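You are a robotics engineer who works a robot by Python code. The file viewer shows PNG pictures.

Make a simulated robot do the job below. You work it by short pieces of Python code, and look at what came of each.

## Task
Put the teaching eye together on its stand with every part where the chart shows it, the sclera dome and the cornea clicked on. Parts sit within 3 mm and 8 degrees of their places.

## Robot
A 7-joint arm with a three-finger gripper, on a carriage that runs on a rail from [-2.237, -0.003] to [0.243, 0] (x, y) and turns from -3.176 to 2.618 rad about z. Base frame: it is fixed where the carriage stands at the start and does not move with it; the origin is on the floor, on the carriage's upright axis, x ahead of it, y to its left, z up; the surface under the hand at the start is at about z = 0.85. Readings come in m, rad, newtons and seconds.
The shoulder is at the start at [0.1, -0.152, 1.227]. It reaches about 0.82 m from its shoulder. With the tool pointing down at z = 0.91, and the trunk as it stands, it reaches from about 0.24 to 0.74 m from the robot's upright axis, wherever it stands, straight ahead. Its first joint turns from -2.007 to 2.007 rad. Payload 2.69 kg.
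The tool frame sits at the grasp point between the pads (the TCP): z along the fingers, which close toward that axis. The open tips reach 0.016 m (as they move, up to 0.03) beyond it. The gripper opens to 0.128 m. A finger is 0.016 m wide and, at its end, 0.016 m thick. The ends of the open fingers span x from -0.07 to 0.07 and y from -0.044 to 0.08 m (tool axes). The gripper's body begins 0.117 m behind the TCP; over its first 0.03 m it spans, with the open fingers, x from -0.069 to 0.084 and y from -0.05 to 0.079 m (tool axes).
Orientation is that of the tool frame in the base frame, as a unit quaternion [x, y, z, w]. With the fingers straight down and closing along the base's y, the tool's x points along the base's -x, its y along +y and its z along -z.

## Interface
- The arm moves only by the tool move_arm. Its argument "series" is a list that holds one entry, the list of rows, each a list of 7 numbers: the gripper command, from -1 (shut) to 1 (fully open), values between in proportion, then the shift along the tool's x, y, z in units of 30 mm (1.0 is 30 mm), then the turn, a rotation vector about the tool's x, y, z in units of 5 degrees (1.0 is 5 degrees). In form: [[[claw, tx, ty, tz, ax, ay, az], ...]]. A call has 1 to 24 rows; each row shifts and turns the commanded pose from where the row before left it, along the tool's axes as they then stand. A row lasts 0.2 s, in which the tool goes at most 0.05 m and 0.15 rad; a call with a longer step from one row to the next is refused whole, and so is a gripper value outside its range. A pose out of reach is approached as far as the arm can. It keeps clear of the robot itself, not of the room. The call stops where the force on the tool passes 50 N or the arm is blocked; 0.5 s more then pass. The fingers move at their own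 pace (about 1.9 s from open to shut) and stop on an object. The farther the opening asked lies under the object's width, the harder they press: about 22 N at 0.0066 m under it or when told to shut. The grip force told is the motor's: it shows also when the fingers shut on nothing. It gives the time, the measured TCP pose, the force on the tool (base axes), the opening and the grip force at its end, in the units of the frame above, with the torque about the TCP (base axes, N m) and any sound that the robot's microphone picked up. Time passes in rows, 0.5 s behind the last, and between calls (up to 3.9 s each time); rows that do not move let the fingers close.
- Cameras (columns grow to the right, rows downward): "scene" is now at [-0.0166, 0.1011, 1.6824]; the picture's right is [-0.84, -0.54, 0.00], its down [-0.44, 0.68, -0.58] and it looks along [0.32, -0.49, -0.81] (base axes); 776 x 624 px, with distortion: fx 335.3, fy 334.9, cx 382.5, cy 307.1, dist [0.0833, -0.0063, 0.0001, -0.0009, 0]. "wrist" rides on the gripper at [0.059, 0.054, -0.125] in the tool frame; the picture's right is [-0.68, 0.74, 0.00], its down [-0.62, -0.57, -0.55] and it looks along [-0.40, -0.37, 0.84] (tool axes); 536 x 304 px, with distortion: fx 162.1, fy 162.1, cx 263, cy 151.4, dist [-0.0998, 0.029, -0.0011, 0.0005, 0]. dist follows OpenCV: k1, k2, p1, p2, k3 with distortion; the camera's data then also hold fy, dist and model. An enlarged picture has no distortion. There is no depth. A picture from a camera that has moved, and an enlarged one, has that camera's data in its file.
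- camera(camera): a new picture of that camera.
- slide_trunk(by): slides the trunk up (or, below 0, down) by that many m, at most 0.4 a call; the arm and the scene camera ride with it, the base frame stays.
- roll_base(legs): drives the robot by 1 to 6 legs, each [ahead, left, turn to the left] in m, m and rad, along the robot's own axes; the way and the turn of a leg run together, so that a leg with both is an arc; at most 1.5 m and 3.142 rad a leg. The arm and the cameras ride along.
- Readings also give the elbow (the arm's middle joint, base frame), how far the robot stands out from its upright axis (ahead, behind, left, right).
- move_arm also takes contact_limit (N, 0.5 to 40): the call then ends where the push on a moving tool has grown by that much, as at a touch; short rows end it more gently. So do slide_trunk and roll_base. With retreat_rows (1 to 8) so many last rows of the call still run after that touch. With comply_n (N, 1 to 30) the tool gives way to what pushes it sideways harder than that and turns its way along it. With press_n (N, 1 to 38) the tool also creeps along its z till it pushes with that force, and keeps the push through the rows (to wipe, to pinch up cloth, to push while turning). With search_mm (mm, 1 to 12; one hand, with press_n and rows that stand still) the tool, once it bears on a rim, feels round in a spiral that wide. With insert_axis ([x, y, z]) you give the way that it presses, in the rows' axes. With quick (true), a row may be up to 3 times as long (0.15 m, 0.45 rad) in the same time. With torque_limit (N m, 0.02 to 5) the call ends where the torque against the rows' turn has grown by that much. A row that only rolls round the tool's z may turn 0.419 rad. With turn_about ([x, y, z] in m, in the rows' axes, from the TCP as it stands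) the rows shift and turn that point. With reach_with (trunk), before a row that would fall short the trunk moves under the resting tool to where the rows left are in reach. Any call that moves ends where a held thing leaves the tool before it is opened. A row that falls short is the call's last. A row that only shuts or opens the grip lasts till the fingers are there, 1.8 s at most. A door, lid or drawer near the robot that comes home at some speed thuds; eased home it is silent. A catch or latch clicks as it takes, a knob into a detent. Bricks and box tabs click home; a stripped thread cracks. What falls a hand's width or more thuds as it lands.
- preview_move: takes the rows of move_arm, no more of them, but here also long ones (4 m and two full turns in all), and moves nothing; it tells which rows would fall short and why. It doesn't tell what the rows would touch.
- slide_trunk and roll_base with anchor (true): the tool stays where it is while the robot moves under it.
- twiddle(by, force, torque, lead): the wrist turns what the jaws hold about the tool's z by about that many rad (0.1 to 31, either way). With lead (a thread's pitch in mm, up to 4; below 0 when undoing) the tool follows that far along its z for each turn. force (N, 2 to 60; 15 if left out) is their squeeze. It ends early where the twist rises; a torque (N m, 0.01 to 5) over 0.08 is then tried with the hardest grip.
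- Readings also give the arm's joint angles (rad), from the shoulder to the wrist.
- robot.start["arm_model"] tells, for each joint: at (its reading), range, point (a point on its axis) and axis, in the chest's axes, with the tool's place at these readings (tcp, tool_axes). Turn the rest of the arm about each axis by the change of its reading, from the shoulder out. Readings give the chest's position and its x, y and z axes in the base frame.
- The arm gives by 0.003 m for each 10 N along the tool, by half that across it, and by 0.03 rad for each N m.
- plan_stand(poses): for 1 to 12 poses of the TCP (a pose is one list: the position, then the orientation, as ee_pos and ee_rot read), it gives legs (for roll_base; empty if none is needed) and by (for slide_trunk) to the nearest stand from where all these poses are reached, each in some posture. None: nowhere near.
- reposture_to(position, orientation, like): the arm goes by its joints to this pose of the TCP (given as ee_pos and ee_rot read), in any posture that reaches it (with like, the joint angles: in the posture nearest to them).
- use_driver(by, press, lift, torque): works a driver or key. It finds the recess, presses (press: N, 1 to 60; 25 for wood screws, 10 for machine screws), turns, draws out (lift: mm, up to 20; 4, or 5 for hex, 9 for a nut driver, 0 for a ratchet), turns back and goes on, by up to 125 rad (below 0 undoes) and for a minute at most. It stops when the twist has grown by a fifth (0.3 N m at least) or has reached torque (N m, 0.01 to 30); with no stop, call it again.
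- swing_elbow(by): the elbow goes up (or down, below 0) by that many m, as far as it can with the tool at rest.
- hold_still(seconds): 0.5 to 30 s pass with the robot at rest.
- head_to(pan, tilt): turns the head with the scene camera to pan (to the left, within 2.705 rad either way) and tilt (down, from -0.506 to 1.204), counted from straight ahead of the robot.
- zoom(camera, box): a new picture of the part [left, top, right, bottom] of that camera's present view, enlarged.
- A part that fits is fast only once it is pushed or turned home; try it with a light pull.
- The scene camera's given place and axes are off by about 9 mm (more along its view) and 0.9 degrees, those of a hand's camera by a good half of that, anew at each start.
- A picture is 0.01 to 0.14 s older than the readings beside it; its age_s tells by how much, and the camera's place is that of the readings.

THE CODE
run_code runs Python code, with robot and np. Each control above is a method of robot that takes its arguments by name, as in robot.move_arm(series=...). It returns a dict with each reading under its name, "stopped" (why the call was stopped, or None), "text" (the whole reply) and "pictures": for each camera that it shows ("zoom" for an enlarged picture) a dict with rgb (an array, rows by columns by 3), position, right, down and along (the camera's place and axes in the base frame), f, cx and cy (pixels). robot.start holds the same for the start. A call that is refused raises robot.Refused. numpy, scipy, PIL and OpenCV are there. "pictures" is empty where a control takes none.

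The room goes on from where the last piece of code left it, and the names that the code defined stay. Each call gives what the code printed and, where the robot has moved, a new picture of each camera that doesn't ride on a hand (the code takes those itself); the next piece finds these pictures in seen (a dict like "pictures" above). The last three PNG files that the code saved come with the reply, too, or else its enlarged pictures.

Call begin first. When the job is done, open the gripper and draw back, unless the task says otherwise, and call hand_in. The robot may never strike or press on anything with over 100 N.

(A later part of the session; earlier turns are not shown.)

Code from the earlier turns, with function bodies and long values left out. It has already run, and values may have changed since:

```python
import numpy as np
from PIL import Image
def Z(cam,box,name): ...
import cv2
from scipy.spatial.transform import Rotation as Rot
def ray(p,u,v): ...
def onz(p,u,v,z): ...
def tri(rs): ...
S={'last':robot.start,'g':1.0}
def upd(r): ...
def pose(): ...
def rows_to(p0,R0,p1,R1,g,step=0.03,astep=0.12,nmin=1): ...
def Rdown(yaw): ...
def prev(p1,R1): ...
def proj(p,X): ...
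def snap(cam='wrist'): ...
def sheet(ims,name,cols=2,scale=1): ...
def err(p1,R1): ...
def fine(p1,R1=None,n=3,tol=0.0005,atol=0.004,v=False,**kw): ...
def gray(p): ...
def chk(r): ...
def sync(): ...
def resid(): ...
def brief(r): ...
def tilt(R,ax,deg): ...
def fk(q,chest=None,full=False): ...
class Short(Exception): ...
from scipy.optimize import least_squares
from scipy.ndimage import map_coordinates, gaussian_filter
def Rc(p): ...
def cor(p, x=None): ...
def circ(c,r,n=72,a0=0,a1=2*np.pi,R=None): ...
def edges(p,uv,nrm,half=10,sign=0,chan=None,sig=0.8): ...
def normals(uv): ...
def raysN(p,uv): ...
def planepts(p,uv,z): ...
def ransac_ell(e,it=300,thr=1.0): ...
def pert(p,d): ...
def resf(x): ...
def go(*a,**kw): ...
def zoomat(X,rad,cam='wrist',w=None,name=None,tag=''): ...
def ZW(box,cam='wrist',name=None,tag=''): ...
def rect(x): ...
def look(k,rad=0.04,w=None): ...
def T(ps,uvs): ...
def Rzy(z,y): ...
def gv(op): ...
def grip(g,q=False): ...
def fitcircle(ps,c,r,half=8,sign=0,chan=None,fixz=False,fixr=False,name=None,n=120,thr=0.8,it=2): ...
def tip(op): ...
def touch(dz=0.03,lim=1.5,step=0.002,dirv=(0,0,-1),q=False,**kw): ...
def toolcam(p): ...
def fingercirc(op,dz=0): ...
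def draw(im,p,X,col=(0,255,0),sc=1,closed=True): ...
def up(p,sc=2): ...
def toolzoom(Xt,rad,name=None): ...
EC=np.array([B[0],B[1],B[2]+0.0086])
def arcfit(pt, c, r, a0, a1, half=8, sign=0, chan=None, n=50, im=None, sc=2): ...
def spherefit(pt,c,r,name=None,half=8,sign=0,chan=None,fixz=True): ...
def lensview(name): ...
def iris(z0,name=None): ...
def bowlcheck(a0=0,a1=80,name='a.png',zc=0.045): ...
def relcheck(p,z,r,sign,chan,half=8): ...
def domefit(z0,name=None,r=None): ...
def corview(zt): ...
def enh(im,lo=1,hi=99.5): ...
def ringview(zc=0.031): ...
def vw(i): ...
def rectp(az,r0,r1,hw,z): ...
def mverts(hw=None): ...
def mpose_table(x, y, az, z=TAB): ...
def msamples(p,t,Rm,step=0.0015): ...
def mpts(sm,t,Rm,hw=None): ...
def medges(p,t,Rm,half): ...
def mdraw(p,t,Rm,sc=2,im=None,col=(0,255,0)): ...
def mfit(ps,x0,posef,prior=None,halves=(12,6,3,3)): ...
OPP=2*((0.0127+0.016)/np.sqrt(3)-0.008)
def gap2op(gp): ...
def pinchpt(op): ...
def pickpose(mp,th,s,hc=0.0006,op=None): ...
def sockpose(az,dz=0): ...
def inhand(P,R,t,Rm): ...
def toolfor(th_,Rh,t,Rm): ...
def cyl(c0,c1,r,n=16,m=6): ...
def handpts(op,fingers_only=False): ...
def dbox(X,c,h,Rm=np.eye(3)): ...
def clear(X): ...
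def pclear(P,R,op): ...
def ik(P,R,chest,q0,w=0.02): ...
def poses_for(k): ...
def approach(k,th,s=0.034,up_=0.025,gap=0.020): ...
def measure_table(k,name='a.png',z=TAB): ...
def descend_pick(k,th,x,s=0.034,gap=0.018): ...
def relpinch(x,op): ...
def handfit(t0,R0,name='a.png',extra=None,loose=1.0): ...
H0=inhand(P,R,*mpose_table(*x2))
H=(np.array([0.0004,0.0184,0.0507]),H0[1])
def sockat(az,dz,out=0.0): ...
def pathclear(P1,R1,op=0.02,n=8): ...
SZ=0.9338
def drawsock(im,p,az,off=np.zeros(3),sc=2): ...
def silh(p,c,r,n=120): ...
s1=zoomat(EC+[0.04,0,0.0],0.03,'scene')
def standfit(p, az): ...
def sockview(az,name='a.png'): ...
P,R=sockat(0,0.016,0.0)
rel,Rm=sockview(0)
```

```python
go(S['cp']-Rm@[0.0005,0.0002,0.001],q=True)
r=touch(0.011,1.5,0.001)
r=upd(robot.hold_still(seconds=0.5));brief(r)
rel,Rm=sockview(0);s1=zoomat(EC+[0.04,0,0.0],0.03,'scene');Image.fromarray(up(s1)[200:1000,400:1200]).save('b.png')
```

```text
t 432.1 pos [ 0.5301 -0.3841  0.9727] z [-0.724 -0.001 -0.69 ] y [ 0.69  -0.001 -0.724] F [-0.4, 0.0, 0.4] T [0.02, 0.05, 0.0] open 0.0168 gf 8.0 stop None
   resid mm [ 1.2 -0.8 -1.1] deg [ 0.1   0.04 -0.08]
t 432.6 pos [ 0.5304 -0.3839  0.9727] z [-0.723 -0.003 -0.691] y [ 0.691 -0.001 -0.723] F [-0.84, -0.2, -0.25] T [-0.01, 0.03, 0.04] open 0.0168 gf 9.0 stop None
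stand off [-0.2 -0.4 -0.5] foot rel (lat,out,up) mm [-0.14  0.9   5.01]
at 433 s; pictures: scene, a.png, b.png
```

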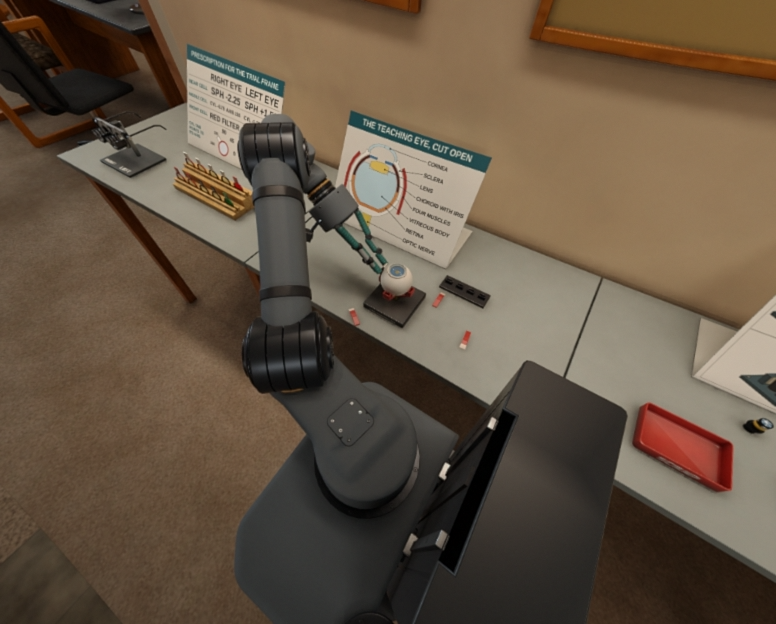

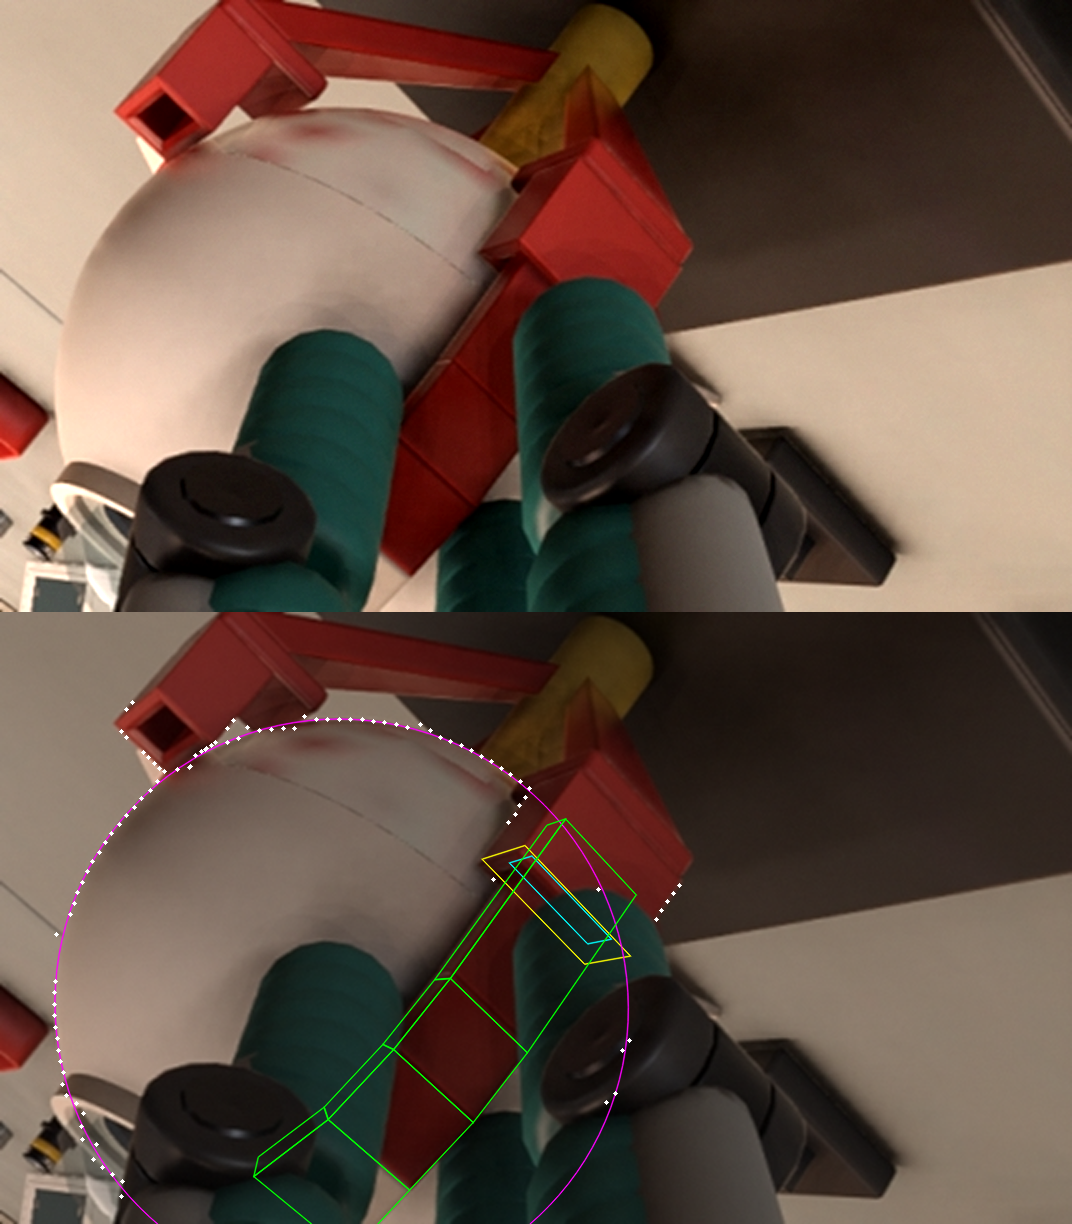

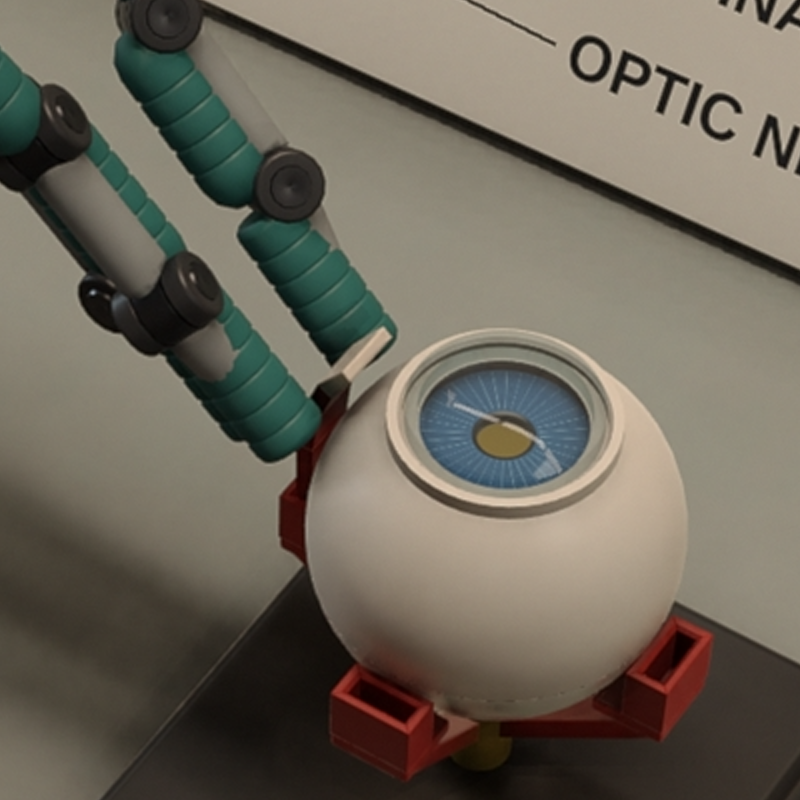

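```python
r=touch(0.006,1.5,0.0007)
rel,Rm=sockview(0,'b.png')
r=grip(gv(0.026)); r=upd(robot.hold_still(seconds=0.7));brief(r)
def seatedfit(az,name='a.png',dz0=0.0):
    t0,R0=sockpose(az,dz0);p=zoomat(t0+[0,0,0.025],0.04);off,e=standfit(p,az)
    def pf(x,j):
        Rm=R0@Rot.from_rotvec(x[3:6]).as_matrix();return t0+off+R0@x[:3],Rm
    x=mfit([p],np.zeros(6),pf,lambda x:np.r_[x[0]/0.0005,x[1]/0.0005,x[2]/0.01,x[3]/0.1,x[4]/0.05,x[5]/0.05],halves=(10,6,3,3))
    print('az',az,'foot off mm (lat,out,up)',np.round(x[:3]*1000+[0,0,dz0*1000],2),'tilt deg',np.round(np.degrees(x[3:]),1),'stand off',np.round(off*1000,1))
    im=mdraw(p,*pf(x,0));draw(im,p,silh(p,EC+off,0.03885),(255,0,255),2);drawsock(im,p,az,off)
    if name: sheet([enh(up(p)),im],name,cols=1)
    return im
go(S['cp']-S['cR'].apply([0,0,0.035]),step=0.005,q=True);grip(gv(0.06),q=True)
im=seatedfit(0)
```

```text
t 434.7 pos [ 0.5295 -0.3827  0.9685] z [-0.723 -0.003 -0.691] y [ 0.691 -0.001 -0.723] F [-1.0, -0.2, -0.5] T [0.0, -0.02, -0.01] open 0.0168 gf 8.8 stop stopped in row 8: the force on the tool changed by as much as was asked; the commanded pose now lies on the row's line, as far along as the tool got
   | stopped in row 8: the force on the tool changed by as much as was asked; the commanded pose now lies on the row's line, as far along as the tool got
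   resid mm [0.6 0.6 0.7] deg [ 0.03 -0.03 -0.05]
   (synced)
stand off [-1.1  0.3 -0.4] foot rel (lat,out,up) mm [0.01 0.49 0.69]
t 435.4 pos [ 0.5295 -0.3827  0.9685] z [-0.723 -0.003 -0.691] y [ 0.691 -0.001 -0.723] F [0.07, -0.13, 0.07] T [0.0, 0.01, 0.0] open 0.0255 gf 0.0 stop None
t 436.1 pos [ 0.5295 -0.3827  0.9685] z [-0.723 -0.003 -0.691] y [ 0.691 -0.001 -0.723] F [0.08, 0.08, 0.04] T [0.01, 0.02, 0.05] open 0.0255 gf 0.0 stop None
n [55] med px 0.42
az 0 foot off mm (lat,out,up) [0.2  0.13 0.23] tilt deg [3.7 0.2 0.5] stand off [-0.3  0.  -0.2]
at 439 s; pictures: scene, b.png, a.png
```

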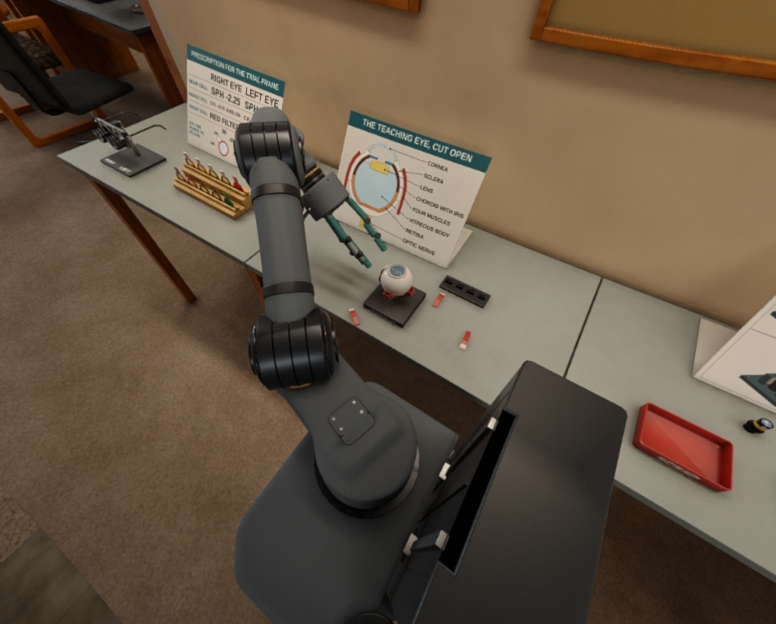

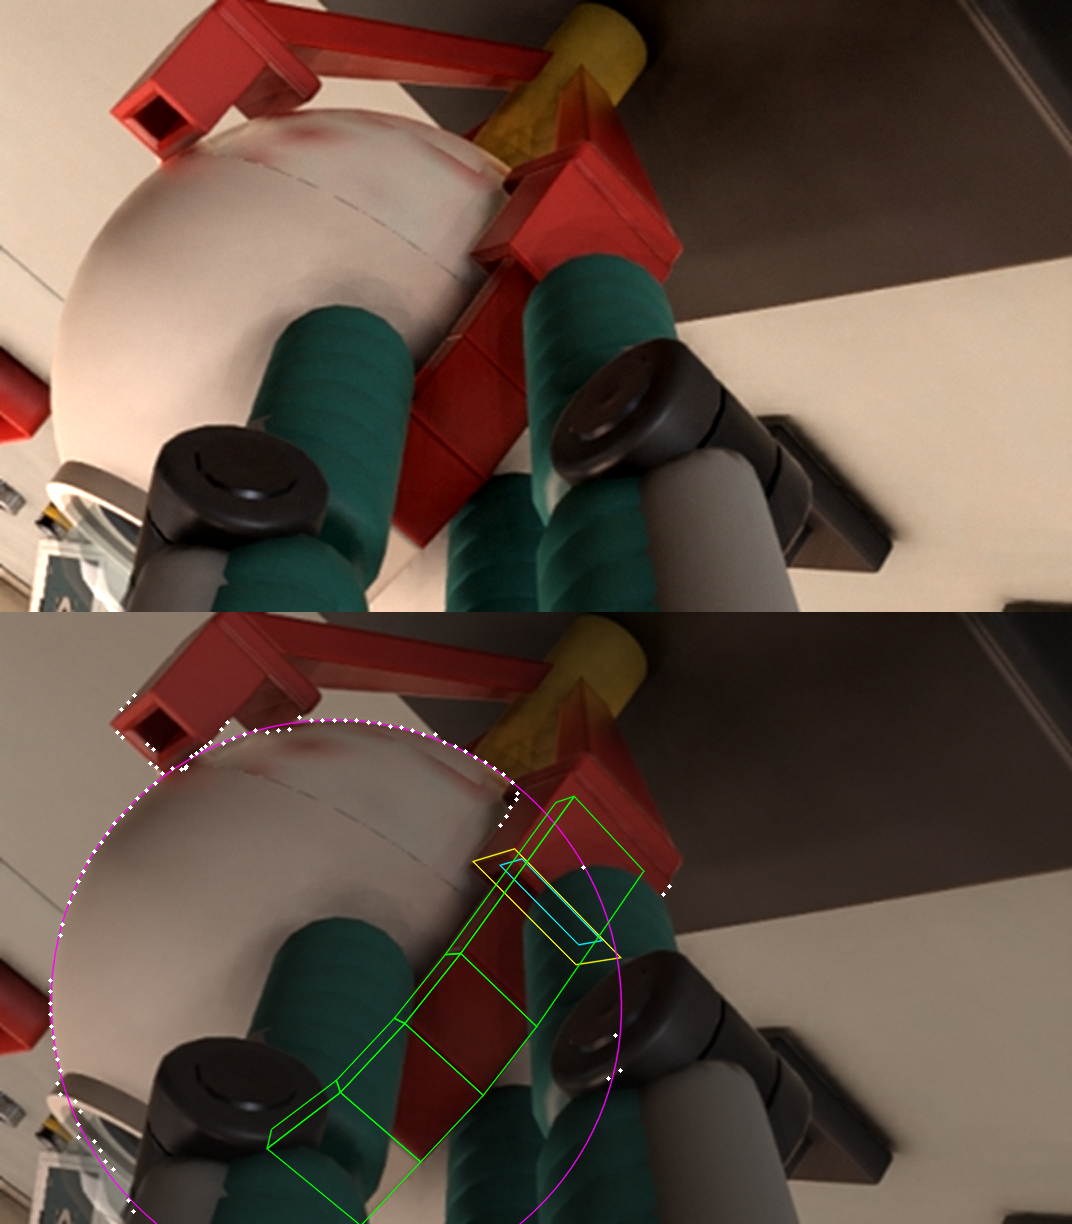

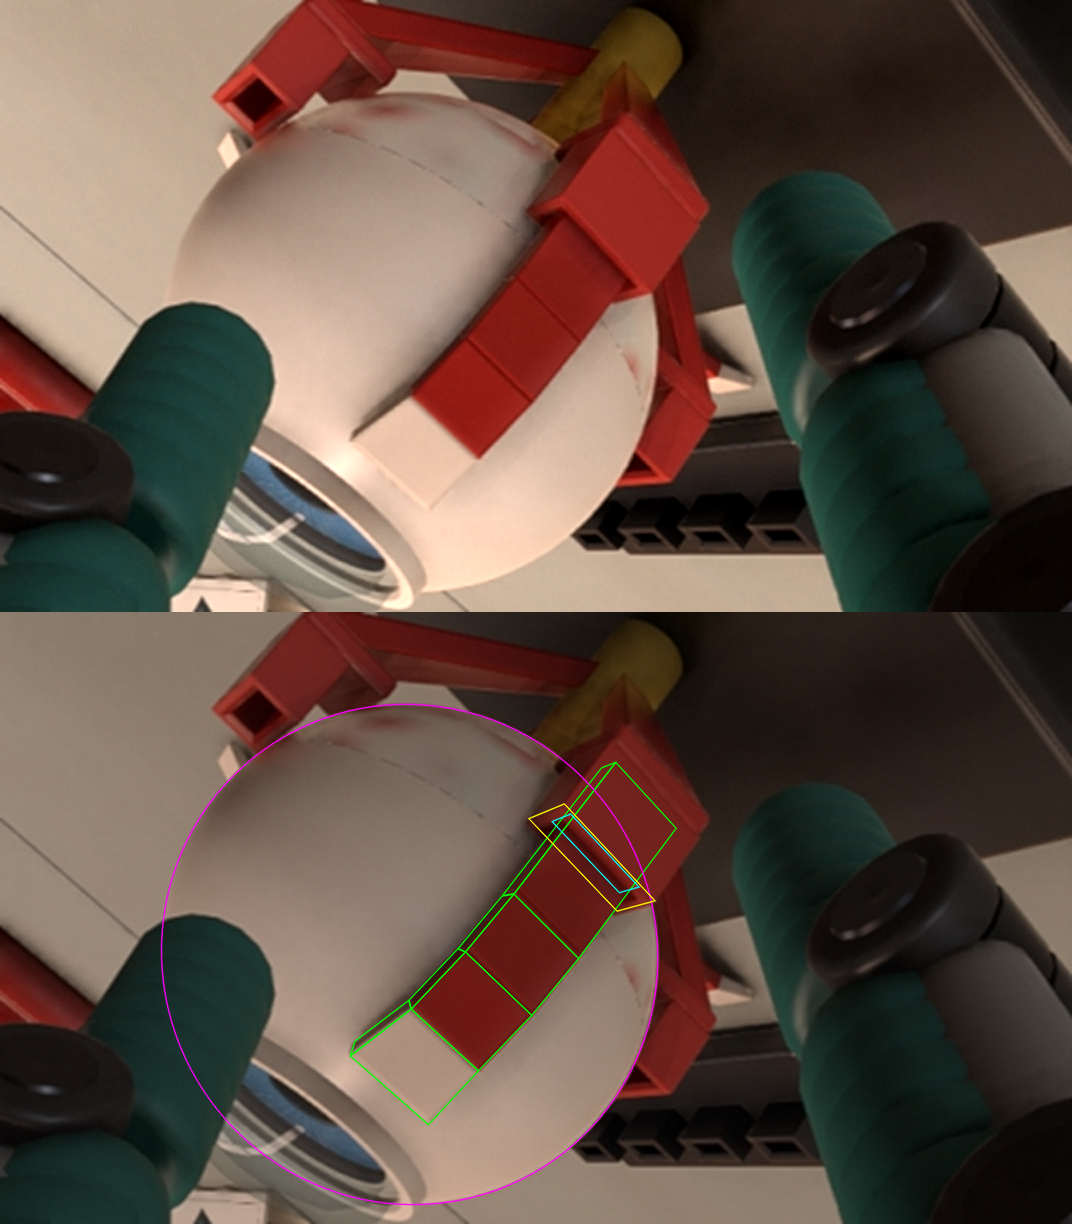

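```python
H=(np.array([0,0,0.0]),np.eye(3))
go(S['cp']+[0.02,0,0.06],q=True)
P,R=approach('m4',40)
assert pathclear([0.58,-0.33,1.05],Rdown(80),0.06)>0.02
go([0.58,-0.33,1.05],Rdown(80),g=gv(gap2op(0.020)),q=True)
assert pathclear(P+[0.02,0,0.06],R)>0.02
go(P+[0.02,0,0.06],R,q=True)
assert pathclear(P,R,0.026)>0.012
go(P,R,step=0.012,tail=2);print(S['last']['joint angles'])
x=measure_table('m4')
```

```text
{'chart': 219, 'table': 147, 'rackb': 244, 'racks': 247, 'base': 143, 'eye': 62, 'sock': 82, 'wall': 360}
{'chart': 242, 'table': 73, 'rackb': 258, 'racks': 270, 'base': 71, 'eye': 66, 'sock': 71, 'wall': 334}
{'chart': 213, 'table': 13, 'rackb': 226, 'racks': 240, 'base': 18, 'eye': 50, 'sock': 45, 'wall': 337}
t 447.7 pos [ 0.5429 -0.2966  0.9101] z [-0.527  0.37  -0.766] y [-0.622  0.446  0.643] F [-0.01, 0.17, -0.17] T [0.01, 0.0, -0.03] open 0.0256 gf 0.1 stop None
   resid mm [ 1.  -1.3  0.7] deg [-0.21  0.19  0.04]
[0.623, 0.211, 0.927, 1.585, -0.609, 1.576, -2.164]
n [46] med px 0.23
m4 dx mm [-0.43 -0.11] daz -0.08
at 448 s; pictures: scene, a.png
```

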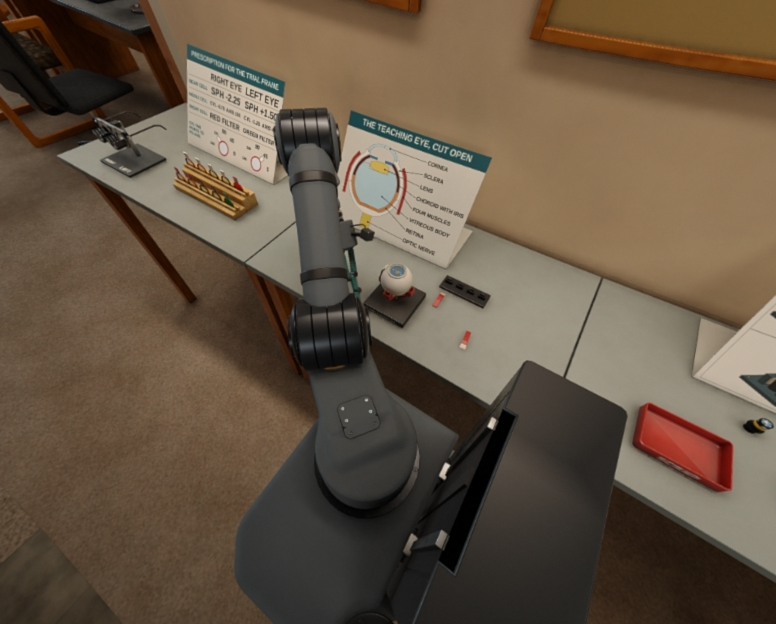

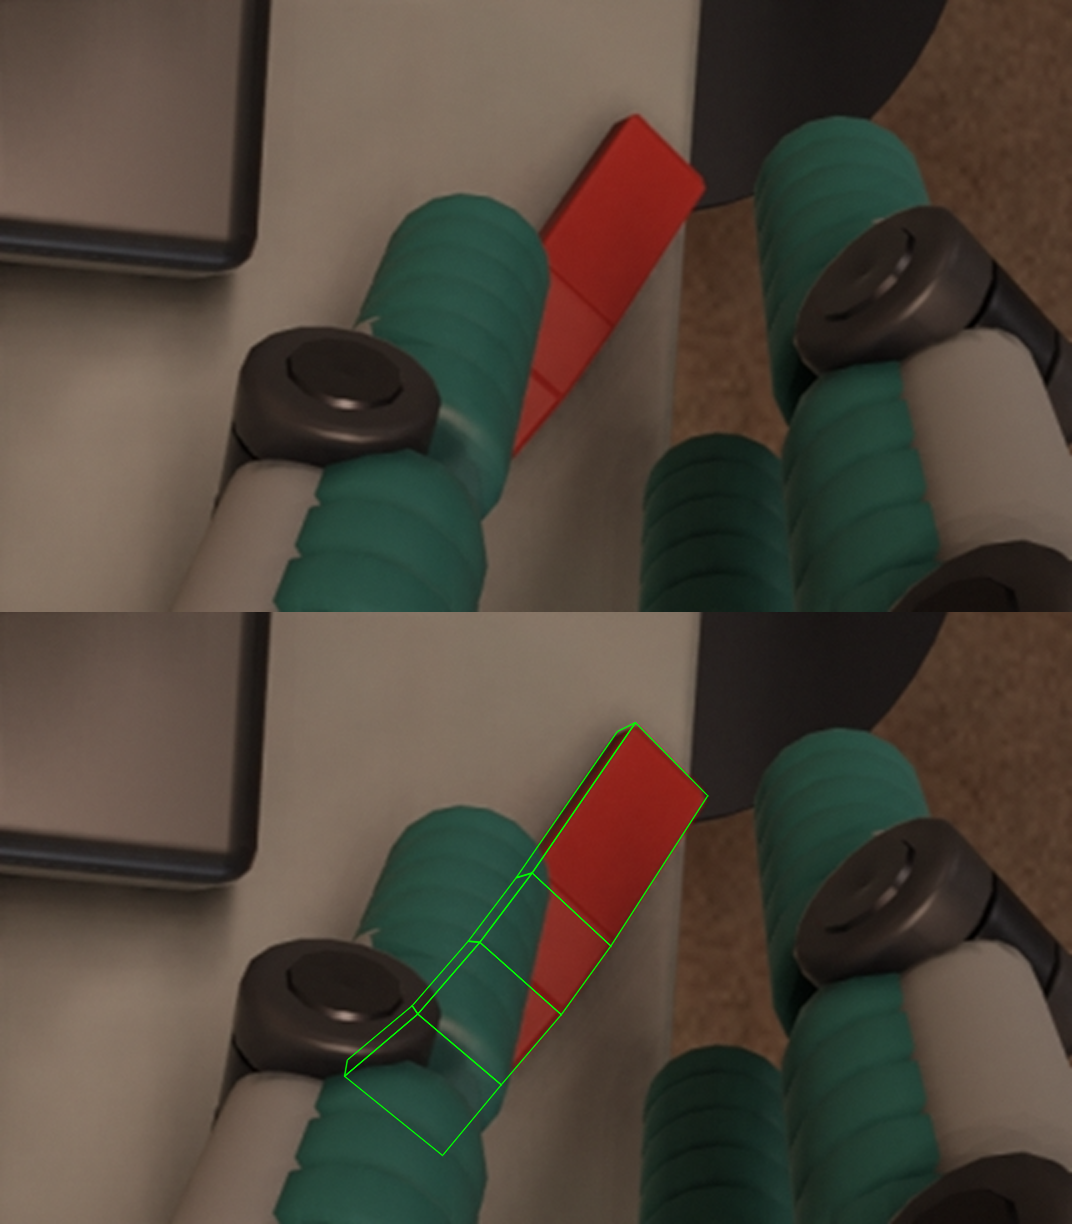

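```python
r=descend_pick('m4',40,x,s=0.034,gap=0.0175)
x2=measure_table('m4');relpinch(x2,S['last']['opening'])
```

```text
t 451.6 pos [ 0.5424 -0.2954  0.8831] z [-0.526  0.371 -0.765] y [-0.623  0.444  0.644] F [0.1, -0.4, 0.4] T [-0.01, 0.04, 0.0] open 0.0225 gf 0.1 stop stopped in row 12: the force on the tool changed by as much as was asked; the commanded pose now lies on the row's line, as far along as the tool got
   | stopped in row 12: the force on the tool changed by as much as was asked; the commanded pose now lies on the row's line, as far along as the tool got
   resid mm [0.3 0.  2.2] deg [-0.04  0.08  0.12]
   (synced)
expected z 0.8838481350465884
n [51] med px 0.12
m4 dx mm [-0.75  0.23] daz -0.32
pinch s,lat,h mm [34.7  0.6  4.4]
at 452 s; pictures: scene, a.png
```

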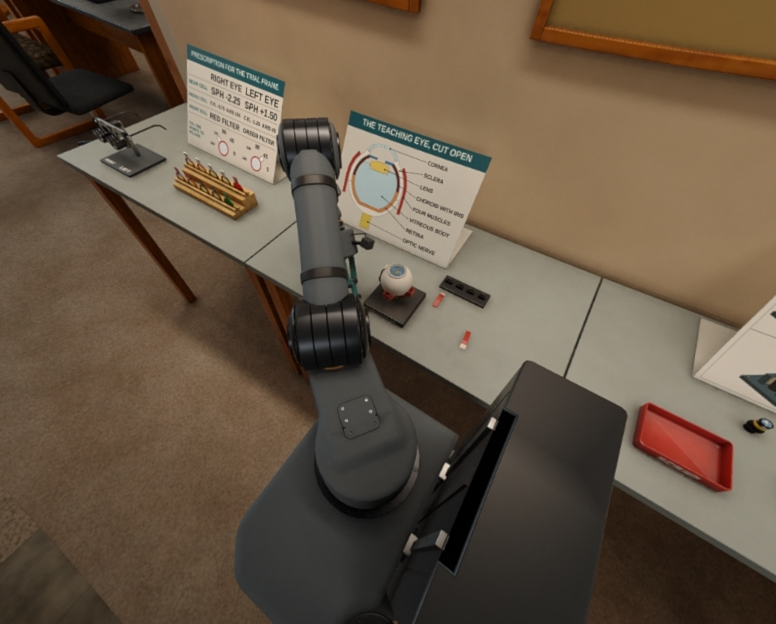

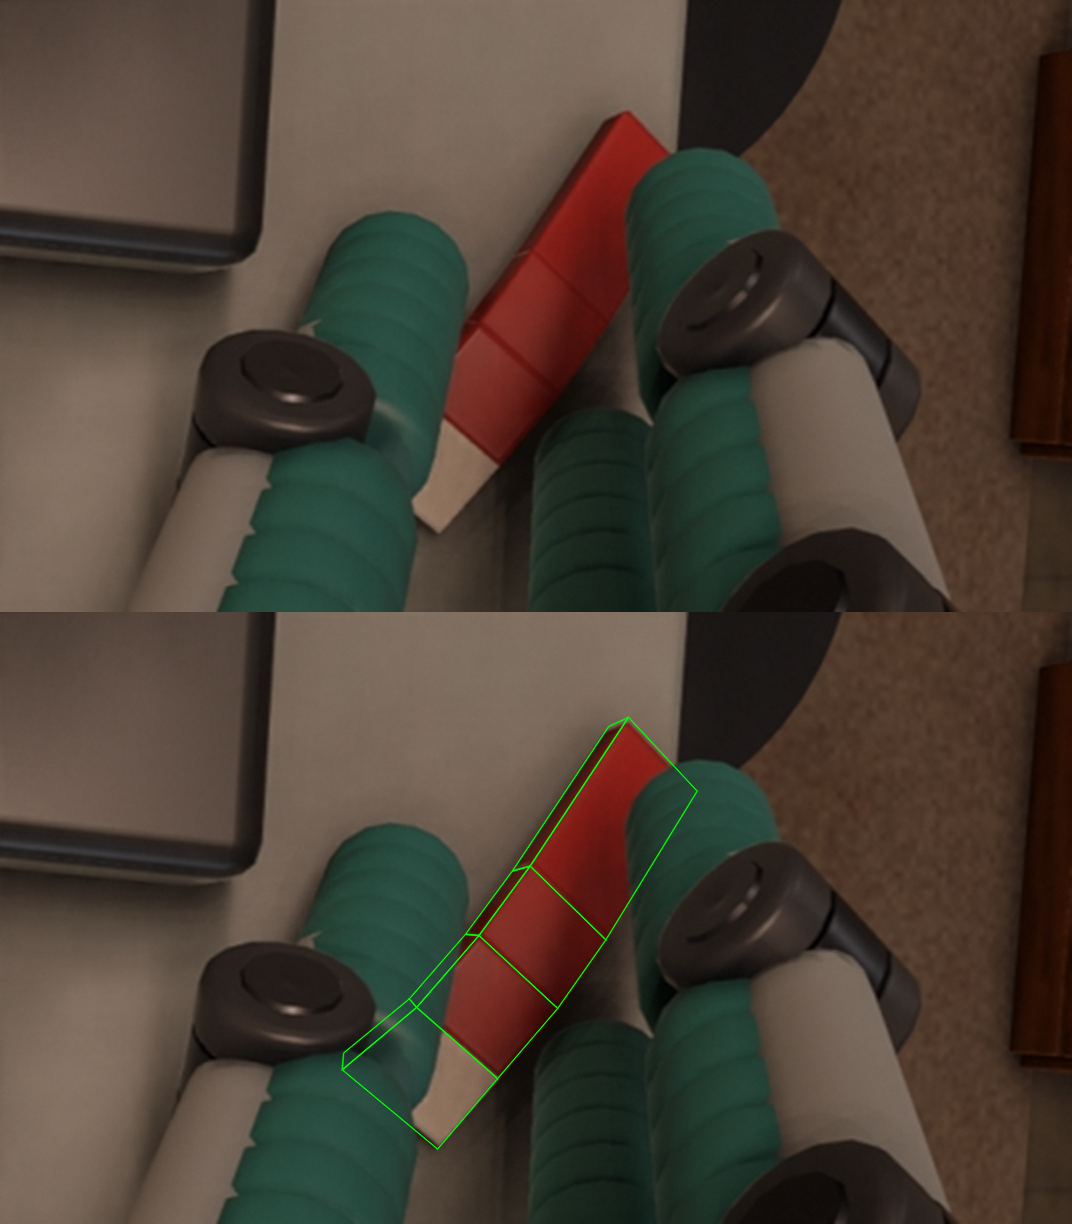

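```python
P,R=pose();H0=inhand(P,R,*mpose_table(*x2))
r=grip(gv(0.0128)); r=upd(robot.hold_still(seconds=0.5));brief(r)
H1=handfit(*H0,name=None)
assert 0.015<r['opening']<0.019
go(S['cp']+[0.008,-0.005,0.006],step=0.002,tail=1)
H2=handfit(H1[0],H0[1])
```

```text
t 457.0 pos [ 0.5425 -0.2954  0.8832] z [-0.526  0.371 -0.765] y [-0.623  0.444  0.644] F [0.01, -0.08, -0.03] T [0.0, -0.02, -0.02] open 0.0167 gf 8.7 stop None
t 457.5 pos [ 0.5425 -0.2954  0.8832] z [-0.526  0.371 -0.765] y [-0.623  0.444  0.644] F [0.03, 0.36, -0.22] T [0.0, -0.01, -0.03] open 0.0167 gf 8.4 stop None
n [39] med px 0.17
shift mm [ 0.09 -0.57 -0.17] rot deg [ 1.45 -0.07 -0.21] base in tool [ 0.5 14.4 54.3]
t 459.0 pos [ 0.5508 -0.2992  0.8905] z [-0.525  0.372 -0.766] y [-0.622  0.446  0.643] F [0.5, 0.5, 0.3] T [0.02, -0.02, 0.02] open 0.0167 gf 9.0 stop None
   resid mm [0.7 1.2 1.4] deg [-0.09  0.1  -0.03]
n [37] med px 0.18
shift mm [-0.18  0.43 -0.29] rot deg [ 1.29  0.07 -0.  ] base in tool [ 0.4 14.3 54.5]
at 459 s; pictures: scene, a.png
```

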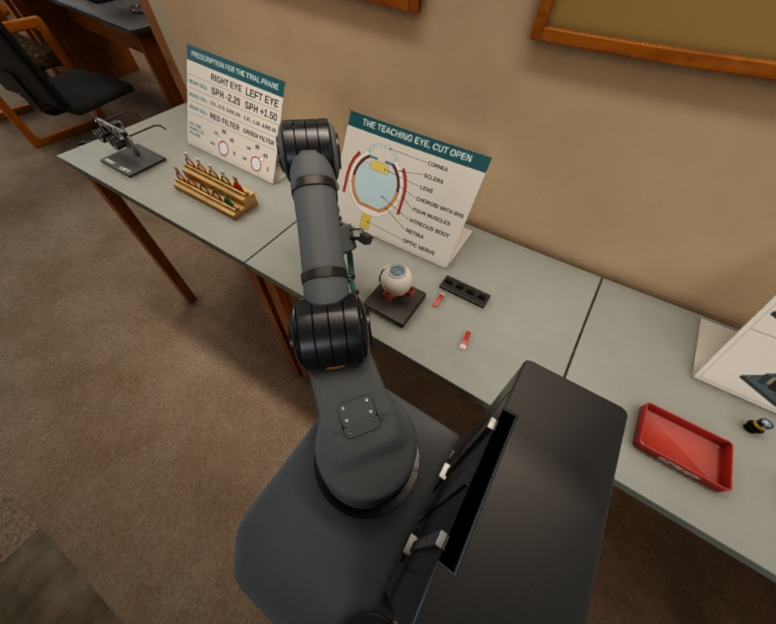

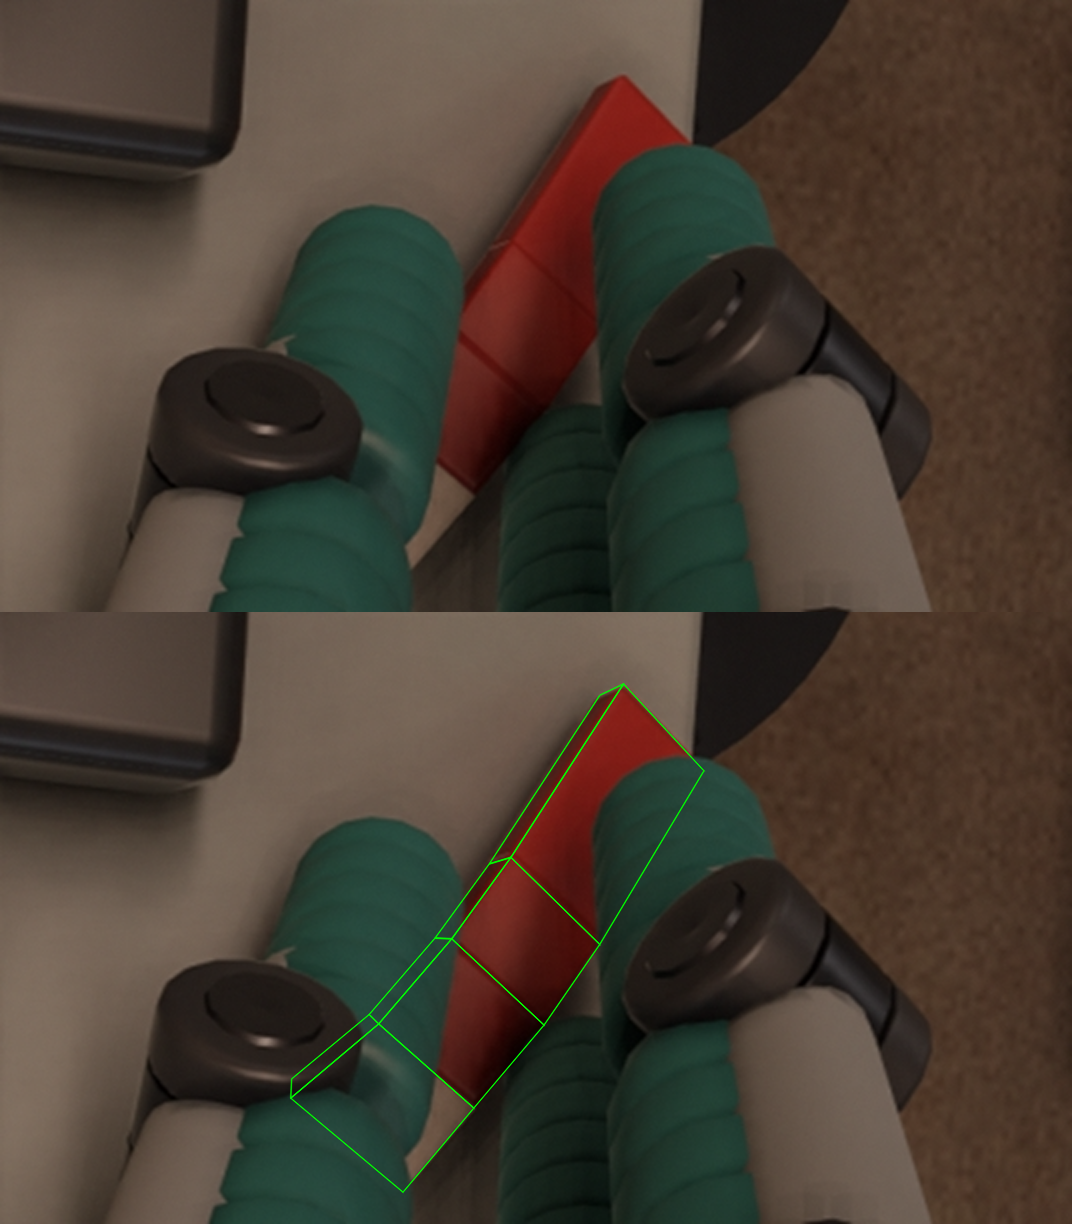

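```python
H=(H2[0],Rot.from_rotvec([np.radians(0.8),0,0]).as_matrix()@H0[1])
go([0.58,-0.34,0.96],step=0.01,q=True)
for P,R in [([0.58,-0.40,1.05],Rdown(90)),([0.56,-0.42,1.06],Rdown(0)),([0.50,-0.44,1.07],Rdown(-80))]:
    assert pathclear(P,R)>0.025
    go(P,R,step=0.015,astep=0.1,q=True)
P,R=sockat(-90,0.07,0.02);assert pathclear(P,R)>0.025
go(P,R,step=0.012,astep=0.08,tail=1);print(S['last']['joint angles'])
print(fk(S['last']['joint angles'],full=True)[2])
P,R=sockat(-90,0.0);pclear(P,R,OPP)
H3=handfit(*H)
```

```text
{'chart': 198, 'table': 76, 'rackb': 235, 'racks': 245, 'base': 65, 'eye': 55, 'sock': 48, 'wall': 287}
{'chart': 196, 'table': 144, 'rackb': 242, 'racks': 242, 'base': 141, 'eye': 77, 'sock': 87, 'wall': 323}
{'chart': 179, 'table': 154, 'rackb': 197, 'racks': 194, 'base': 148, 'eye': 65, 'sock': 87, 'wall': 284}
{'chart': 75, 'table': 141, 'rackb': 159, 'racks': 157, 'base': 129, 'eye': 37, 'sock': 58, 'wall': 94}
t 473.6 pos [ 0.4651 -0.4653  1.0432] z [-0.002  0.594 -0.804] y [ 0.012 -0.804 -0.594] F [1.1, 0.3, 0.4] T [-0.01, -0.02, 0.01] open 0.0167 gf 8.4 stop None
   resid mm [1.9 1.8 0.3] deg [-1.07  0.08  0.43]
[1.354, -0.084, 1.042, 0.641, -1.098, 2.866, 0.602]
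[[ 0.282   0.0002  1.0462]
 [ 0.3158 -0.1531  1.1262]
 [ 0.3158 -0.1531  1.1462]
 [ 0.3945 -0.4069  1.2608]
 [ 0.4176 -0.4814  1.2874]
 [ 0.4642 -0.6319  1.2695]
 [ 0.4643 -0.5904  1.2131]]
{'chart': 58, 'table': 85, 'rackb': 118, 'racks': 121, 'base': 73, 'eye': -1, 'sock': 12, 'wall': 114}
n [35] med px 0.17
shift mm [-0.17 -0.27 -0.16] rot deg [-0.62  0.06 -0.86] base in tool [ 0.6 14.3 54.1]
at 474 s; pictures: scene, a.png
```

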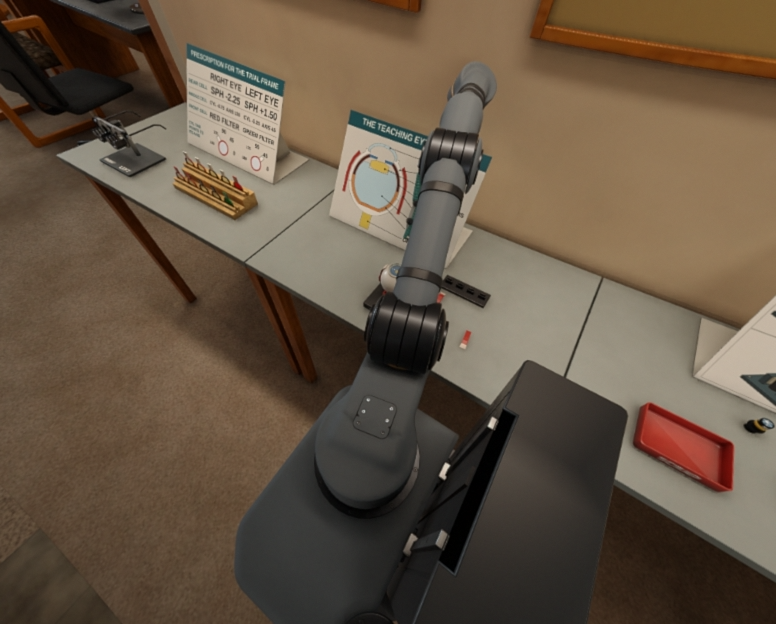

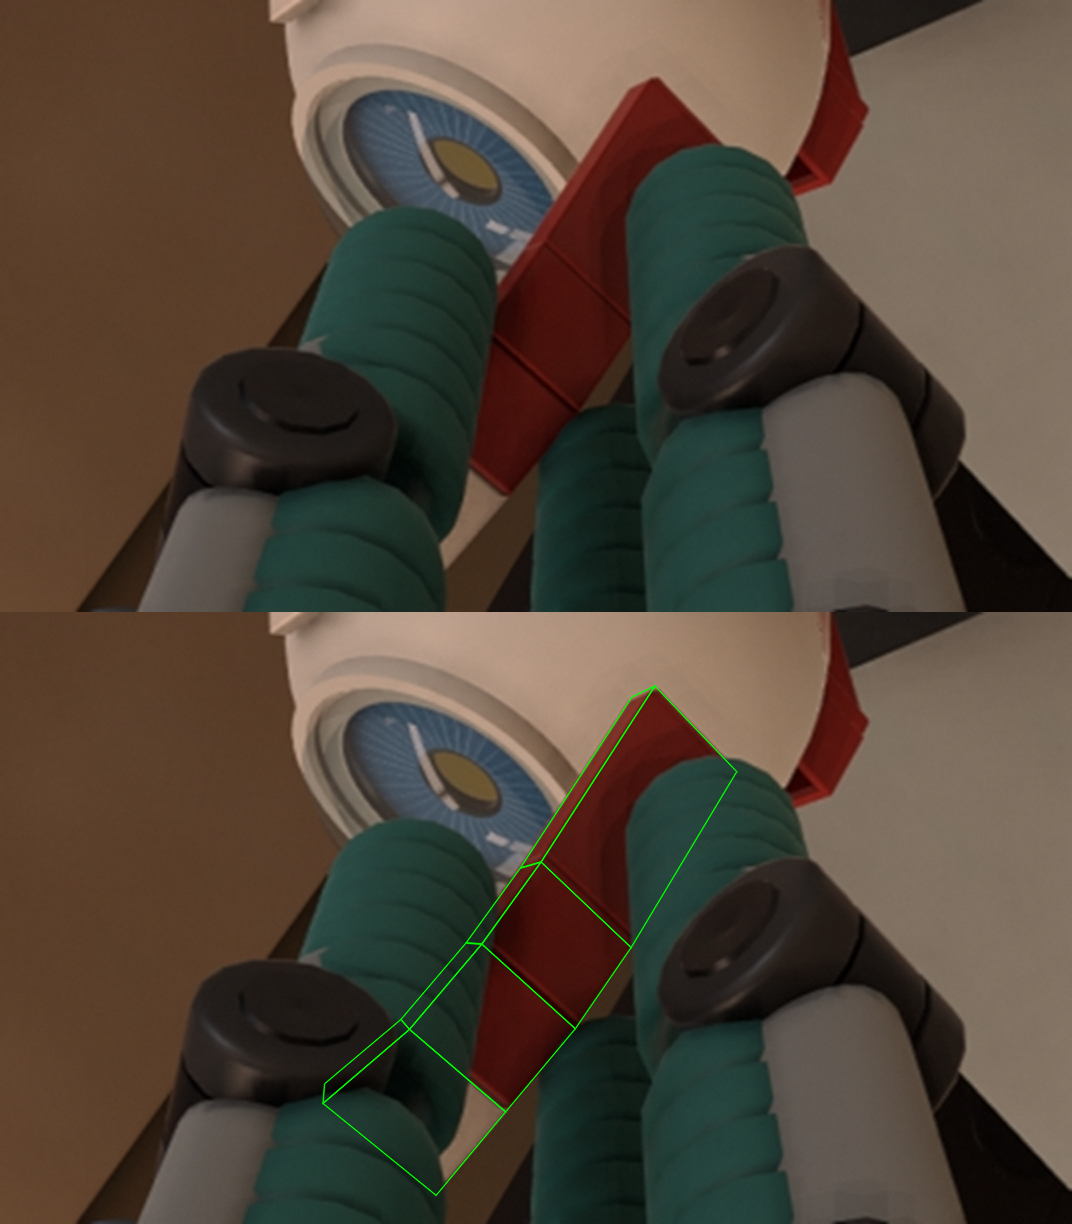

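```python
r=upd(robot.slide_trunk(by=0.11,anchor=True)); brief(r); print(r['joint angles'],r['chest position']); sync()
P,R=sockat(-90,0.055,0.018);go(P,R,step=0.008,tail=1)
P,R=sockat(-90,0.035,0.012);go(P,R,step=0.008,tail=1)
P,R=sockat(-90,0.020,0.0035);go(P,R,step=0.004,tail=2);print(S['last']['joint angles'])
rel,Rm=sockview(-90)
```

```text
t 475.9 pos [ 0.4648 -0.4648  1.0418] z [-0.002  0.594 -0.804] y [ 0.012 -0.804 -0.594] F [-0.5, 0.2, -0.1] T [-0.01, 0.01, -0.02] open 0.0167 gf 8.6 stop None
[1.477, -0.244, 1.169, 0.838, -0.552, 2.162, 1.117] [0.2212, -0.0, 1.2547]
t 476.8 pos [ 0.4647 -0.4655  1.0281] z [ 0.008  0.611 -0.792] y [ 0.009 -0.792 -0.611] F [0.4, -0.2, 0.0] T [-0.02, 0.02, 0.01] open 0.0167 gf 8.8 stop None
   resid mm [ 1.5 -0.4  0.2] deg [ 0.12 -0.24 -0.04]
t 478.1 pos [ 0.4633 -0.459   1.0087] z [ 0.008  0.611 -0.792] y [ 0.009 -0.792 -0.611] F [0.8, -0.6, -0.5] T [0.02, 0.02, 0.03] open 0.0167 gf 8.9 stop None
   resid mm [0.2 0.1 0.8] deg [ 0.12 -0.24 -0.04]
t 479.6 pos [ 0.4632 -0.452   0.9942] z [ 0.008  0.611 -0.792] y [ 0.009 -0.792 -0.611] F [0.16, 0.02, -0.26] T [0.02, -0.01, 0.0] open 0.0167 gf 8.9 stop None
   resid mm [ 0.1 -1.4  1.3] deg [ 0.12 -0.24 -0.04]
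[1.496, -0.271, 1.229, 0.939, -0.419, 1.95, 1.211]
stand off [-0.4  1.2 -1.1] foot rel (lat,out,up) mm [-0.34  4.12 21.74]
at 480 s; pictures: scene, a.png
```

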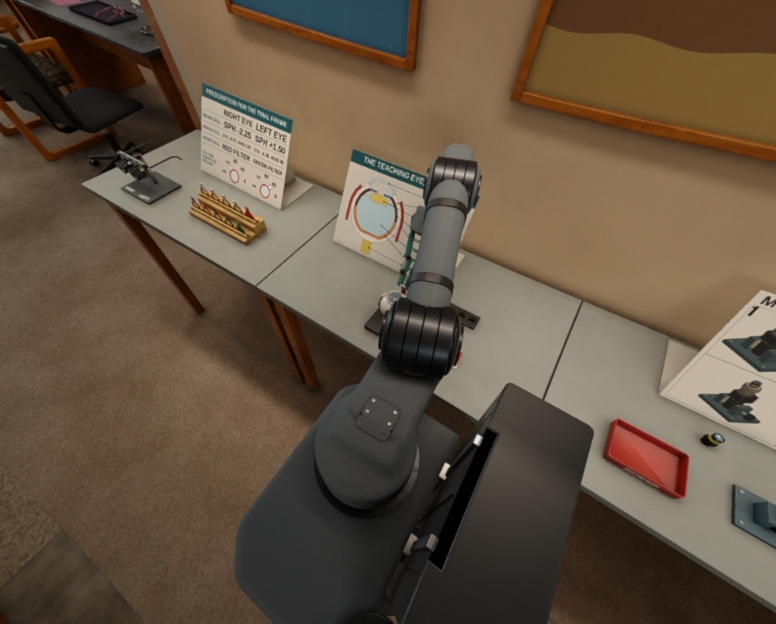

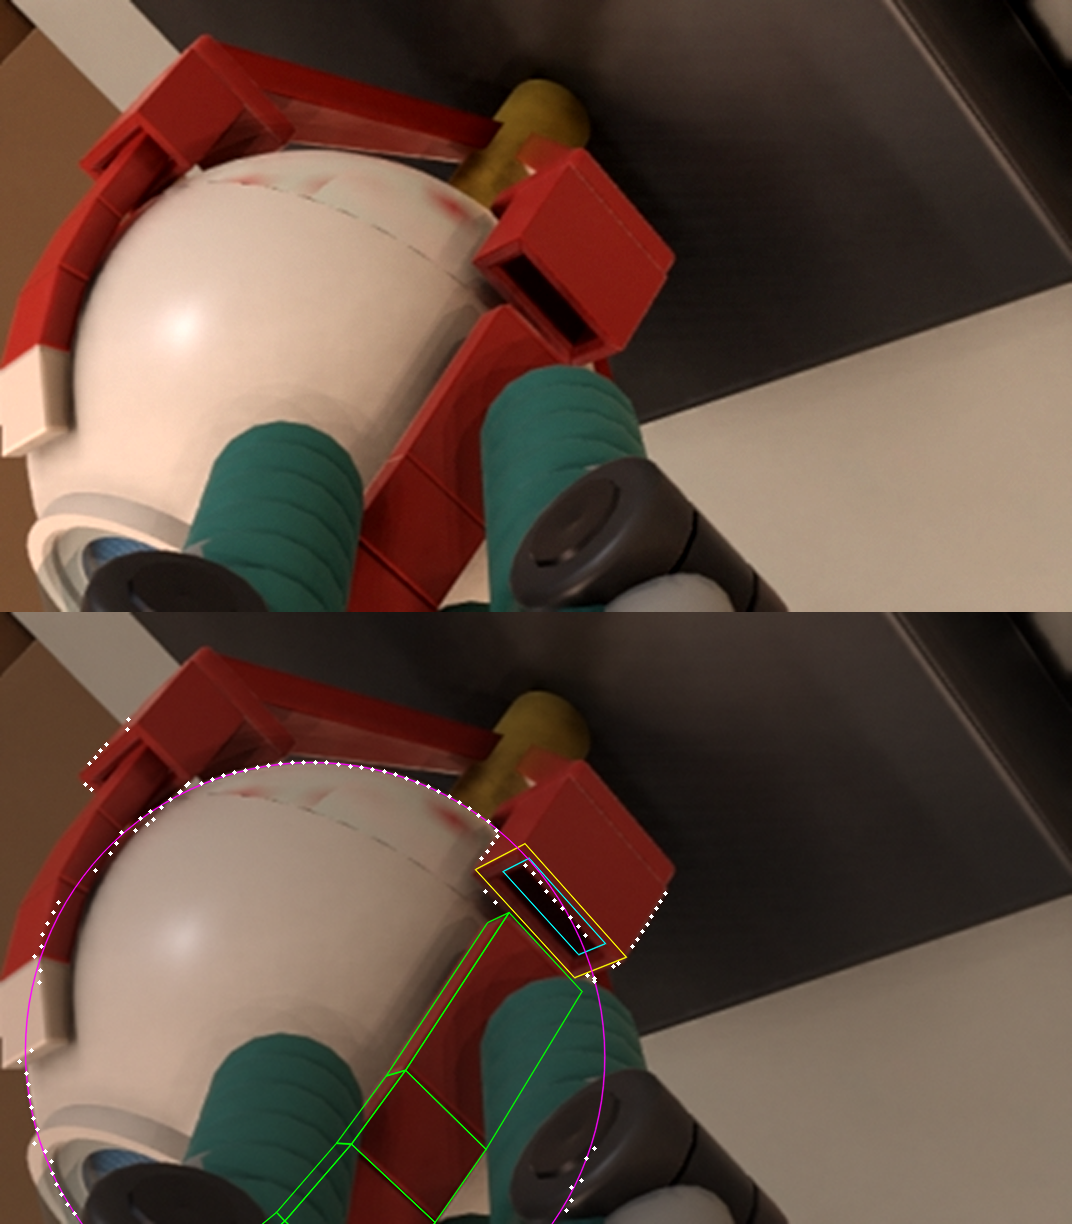

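```python
go(S['cp']-Rm@[rel[0]*0.7,rel[1]-0.0003,rel[2]-0.0165],step=0.002,tail=2)
rel,Rm=sockview(-90)
```

```text
t 480.9 pos [ 0.4622 -0.4468  0.9897] z [ 0.008  0.611 -0.792] y [ 0.009 -0.792 -0.611] F [0.05, -0.2, -0.31] T [0.0, -0.01, -0.01] open 0.0167 gf 8.6 stop None
   resid mm [-0.7  0.3  1.7] deg [ 0.09 -0.18 -0.03]
stand off [ 0.3  0.8 -0. ] foot rel (lat,out,up) mm [ 0.55  0.02 16.49]
at 481 s; pictures: scene, a.png
```

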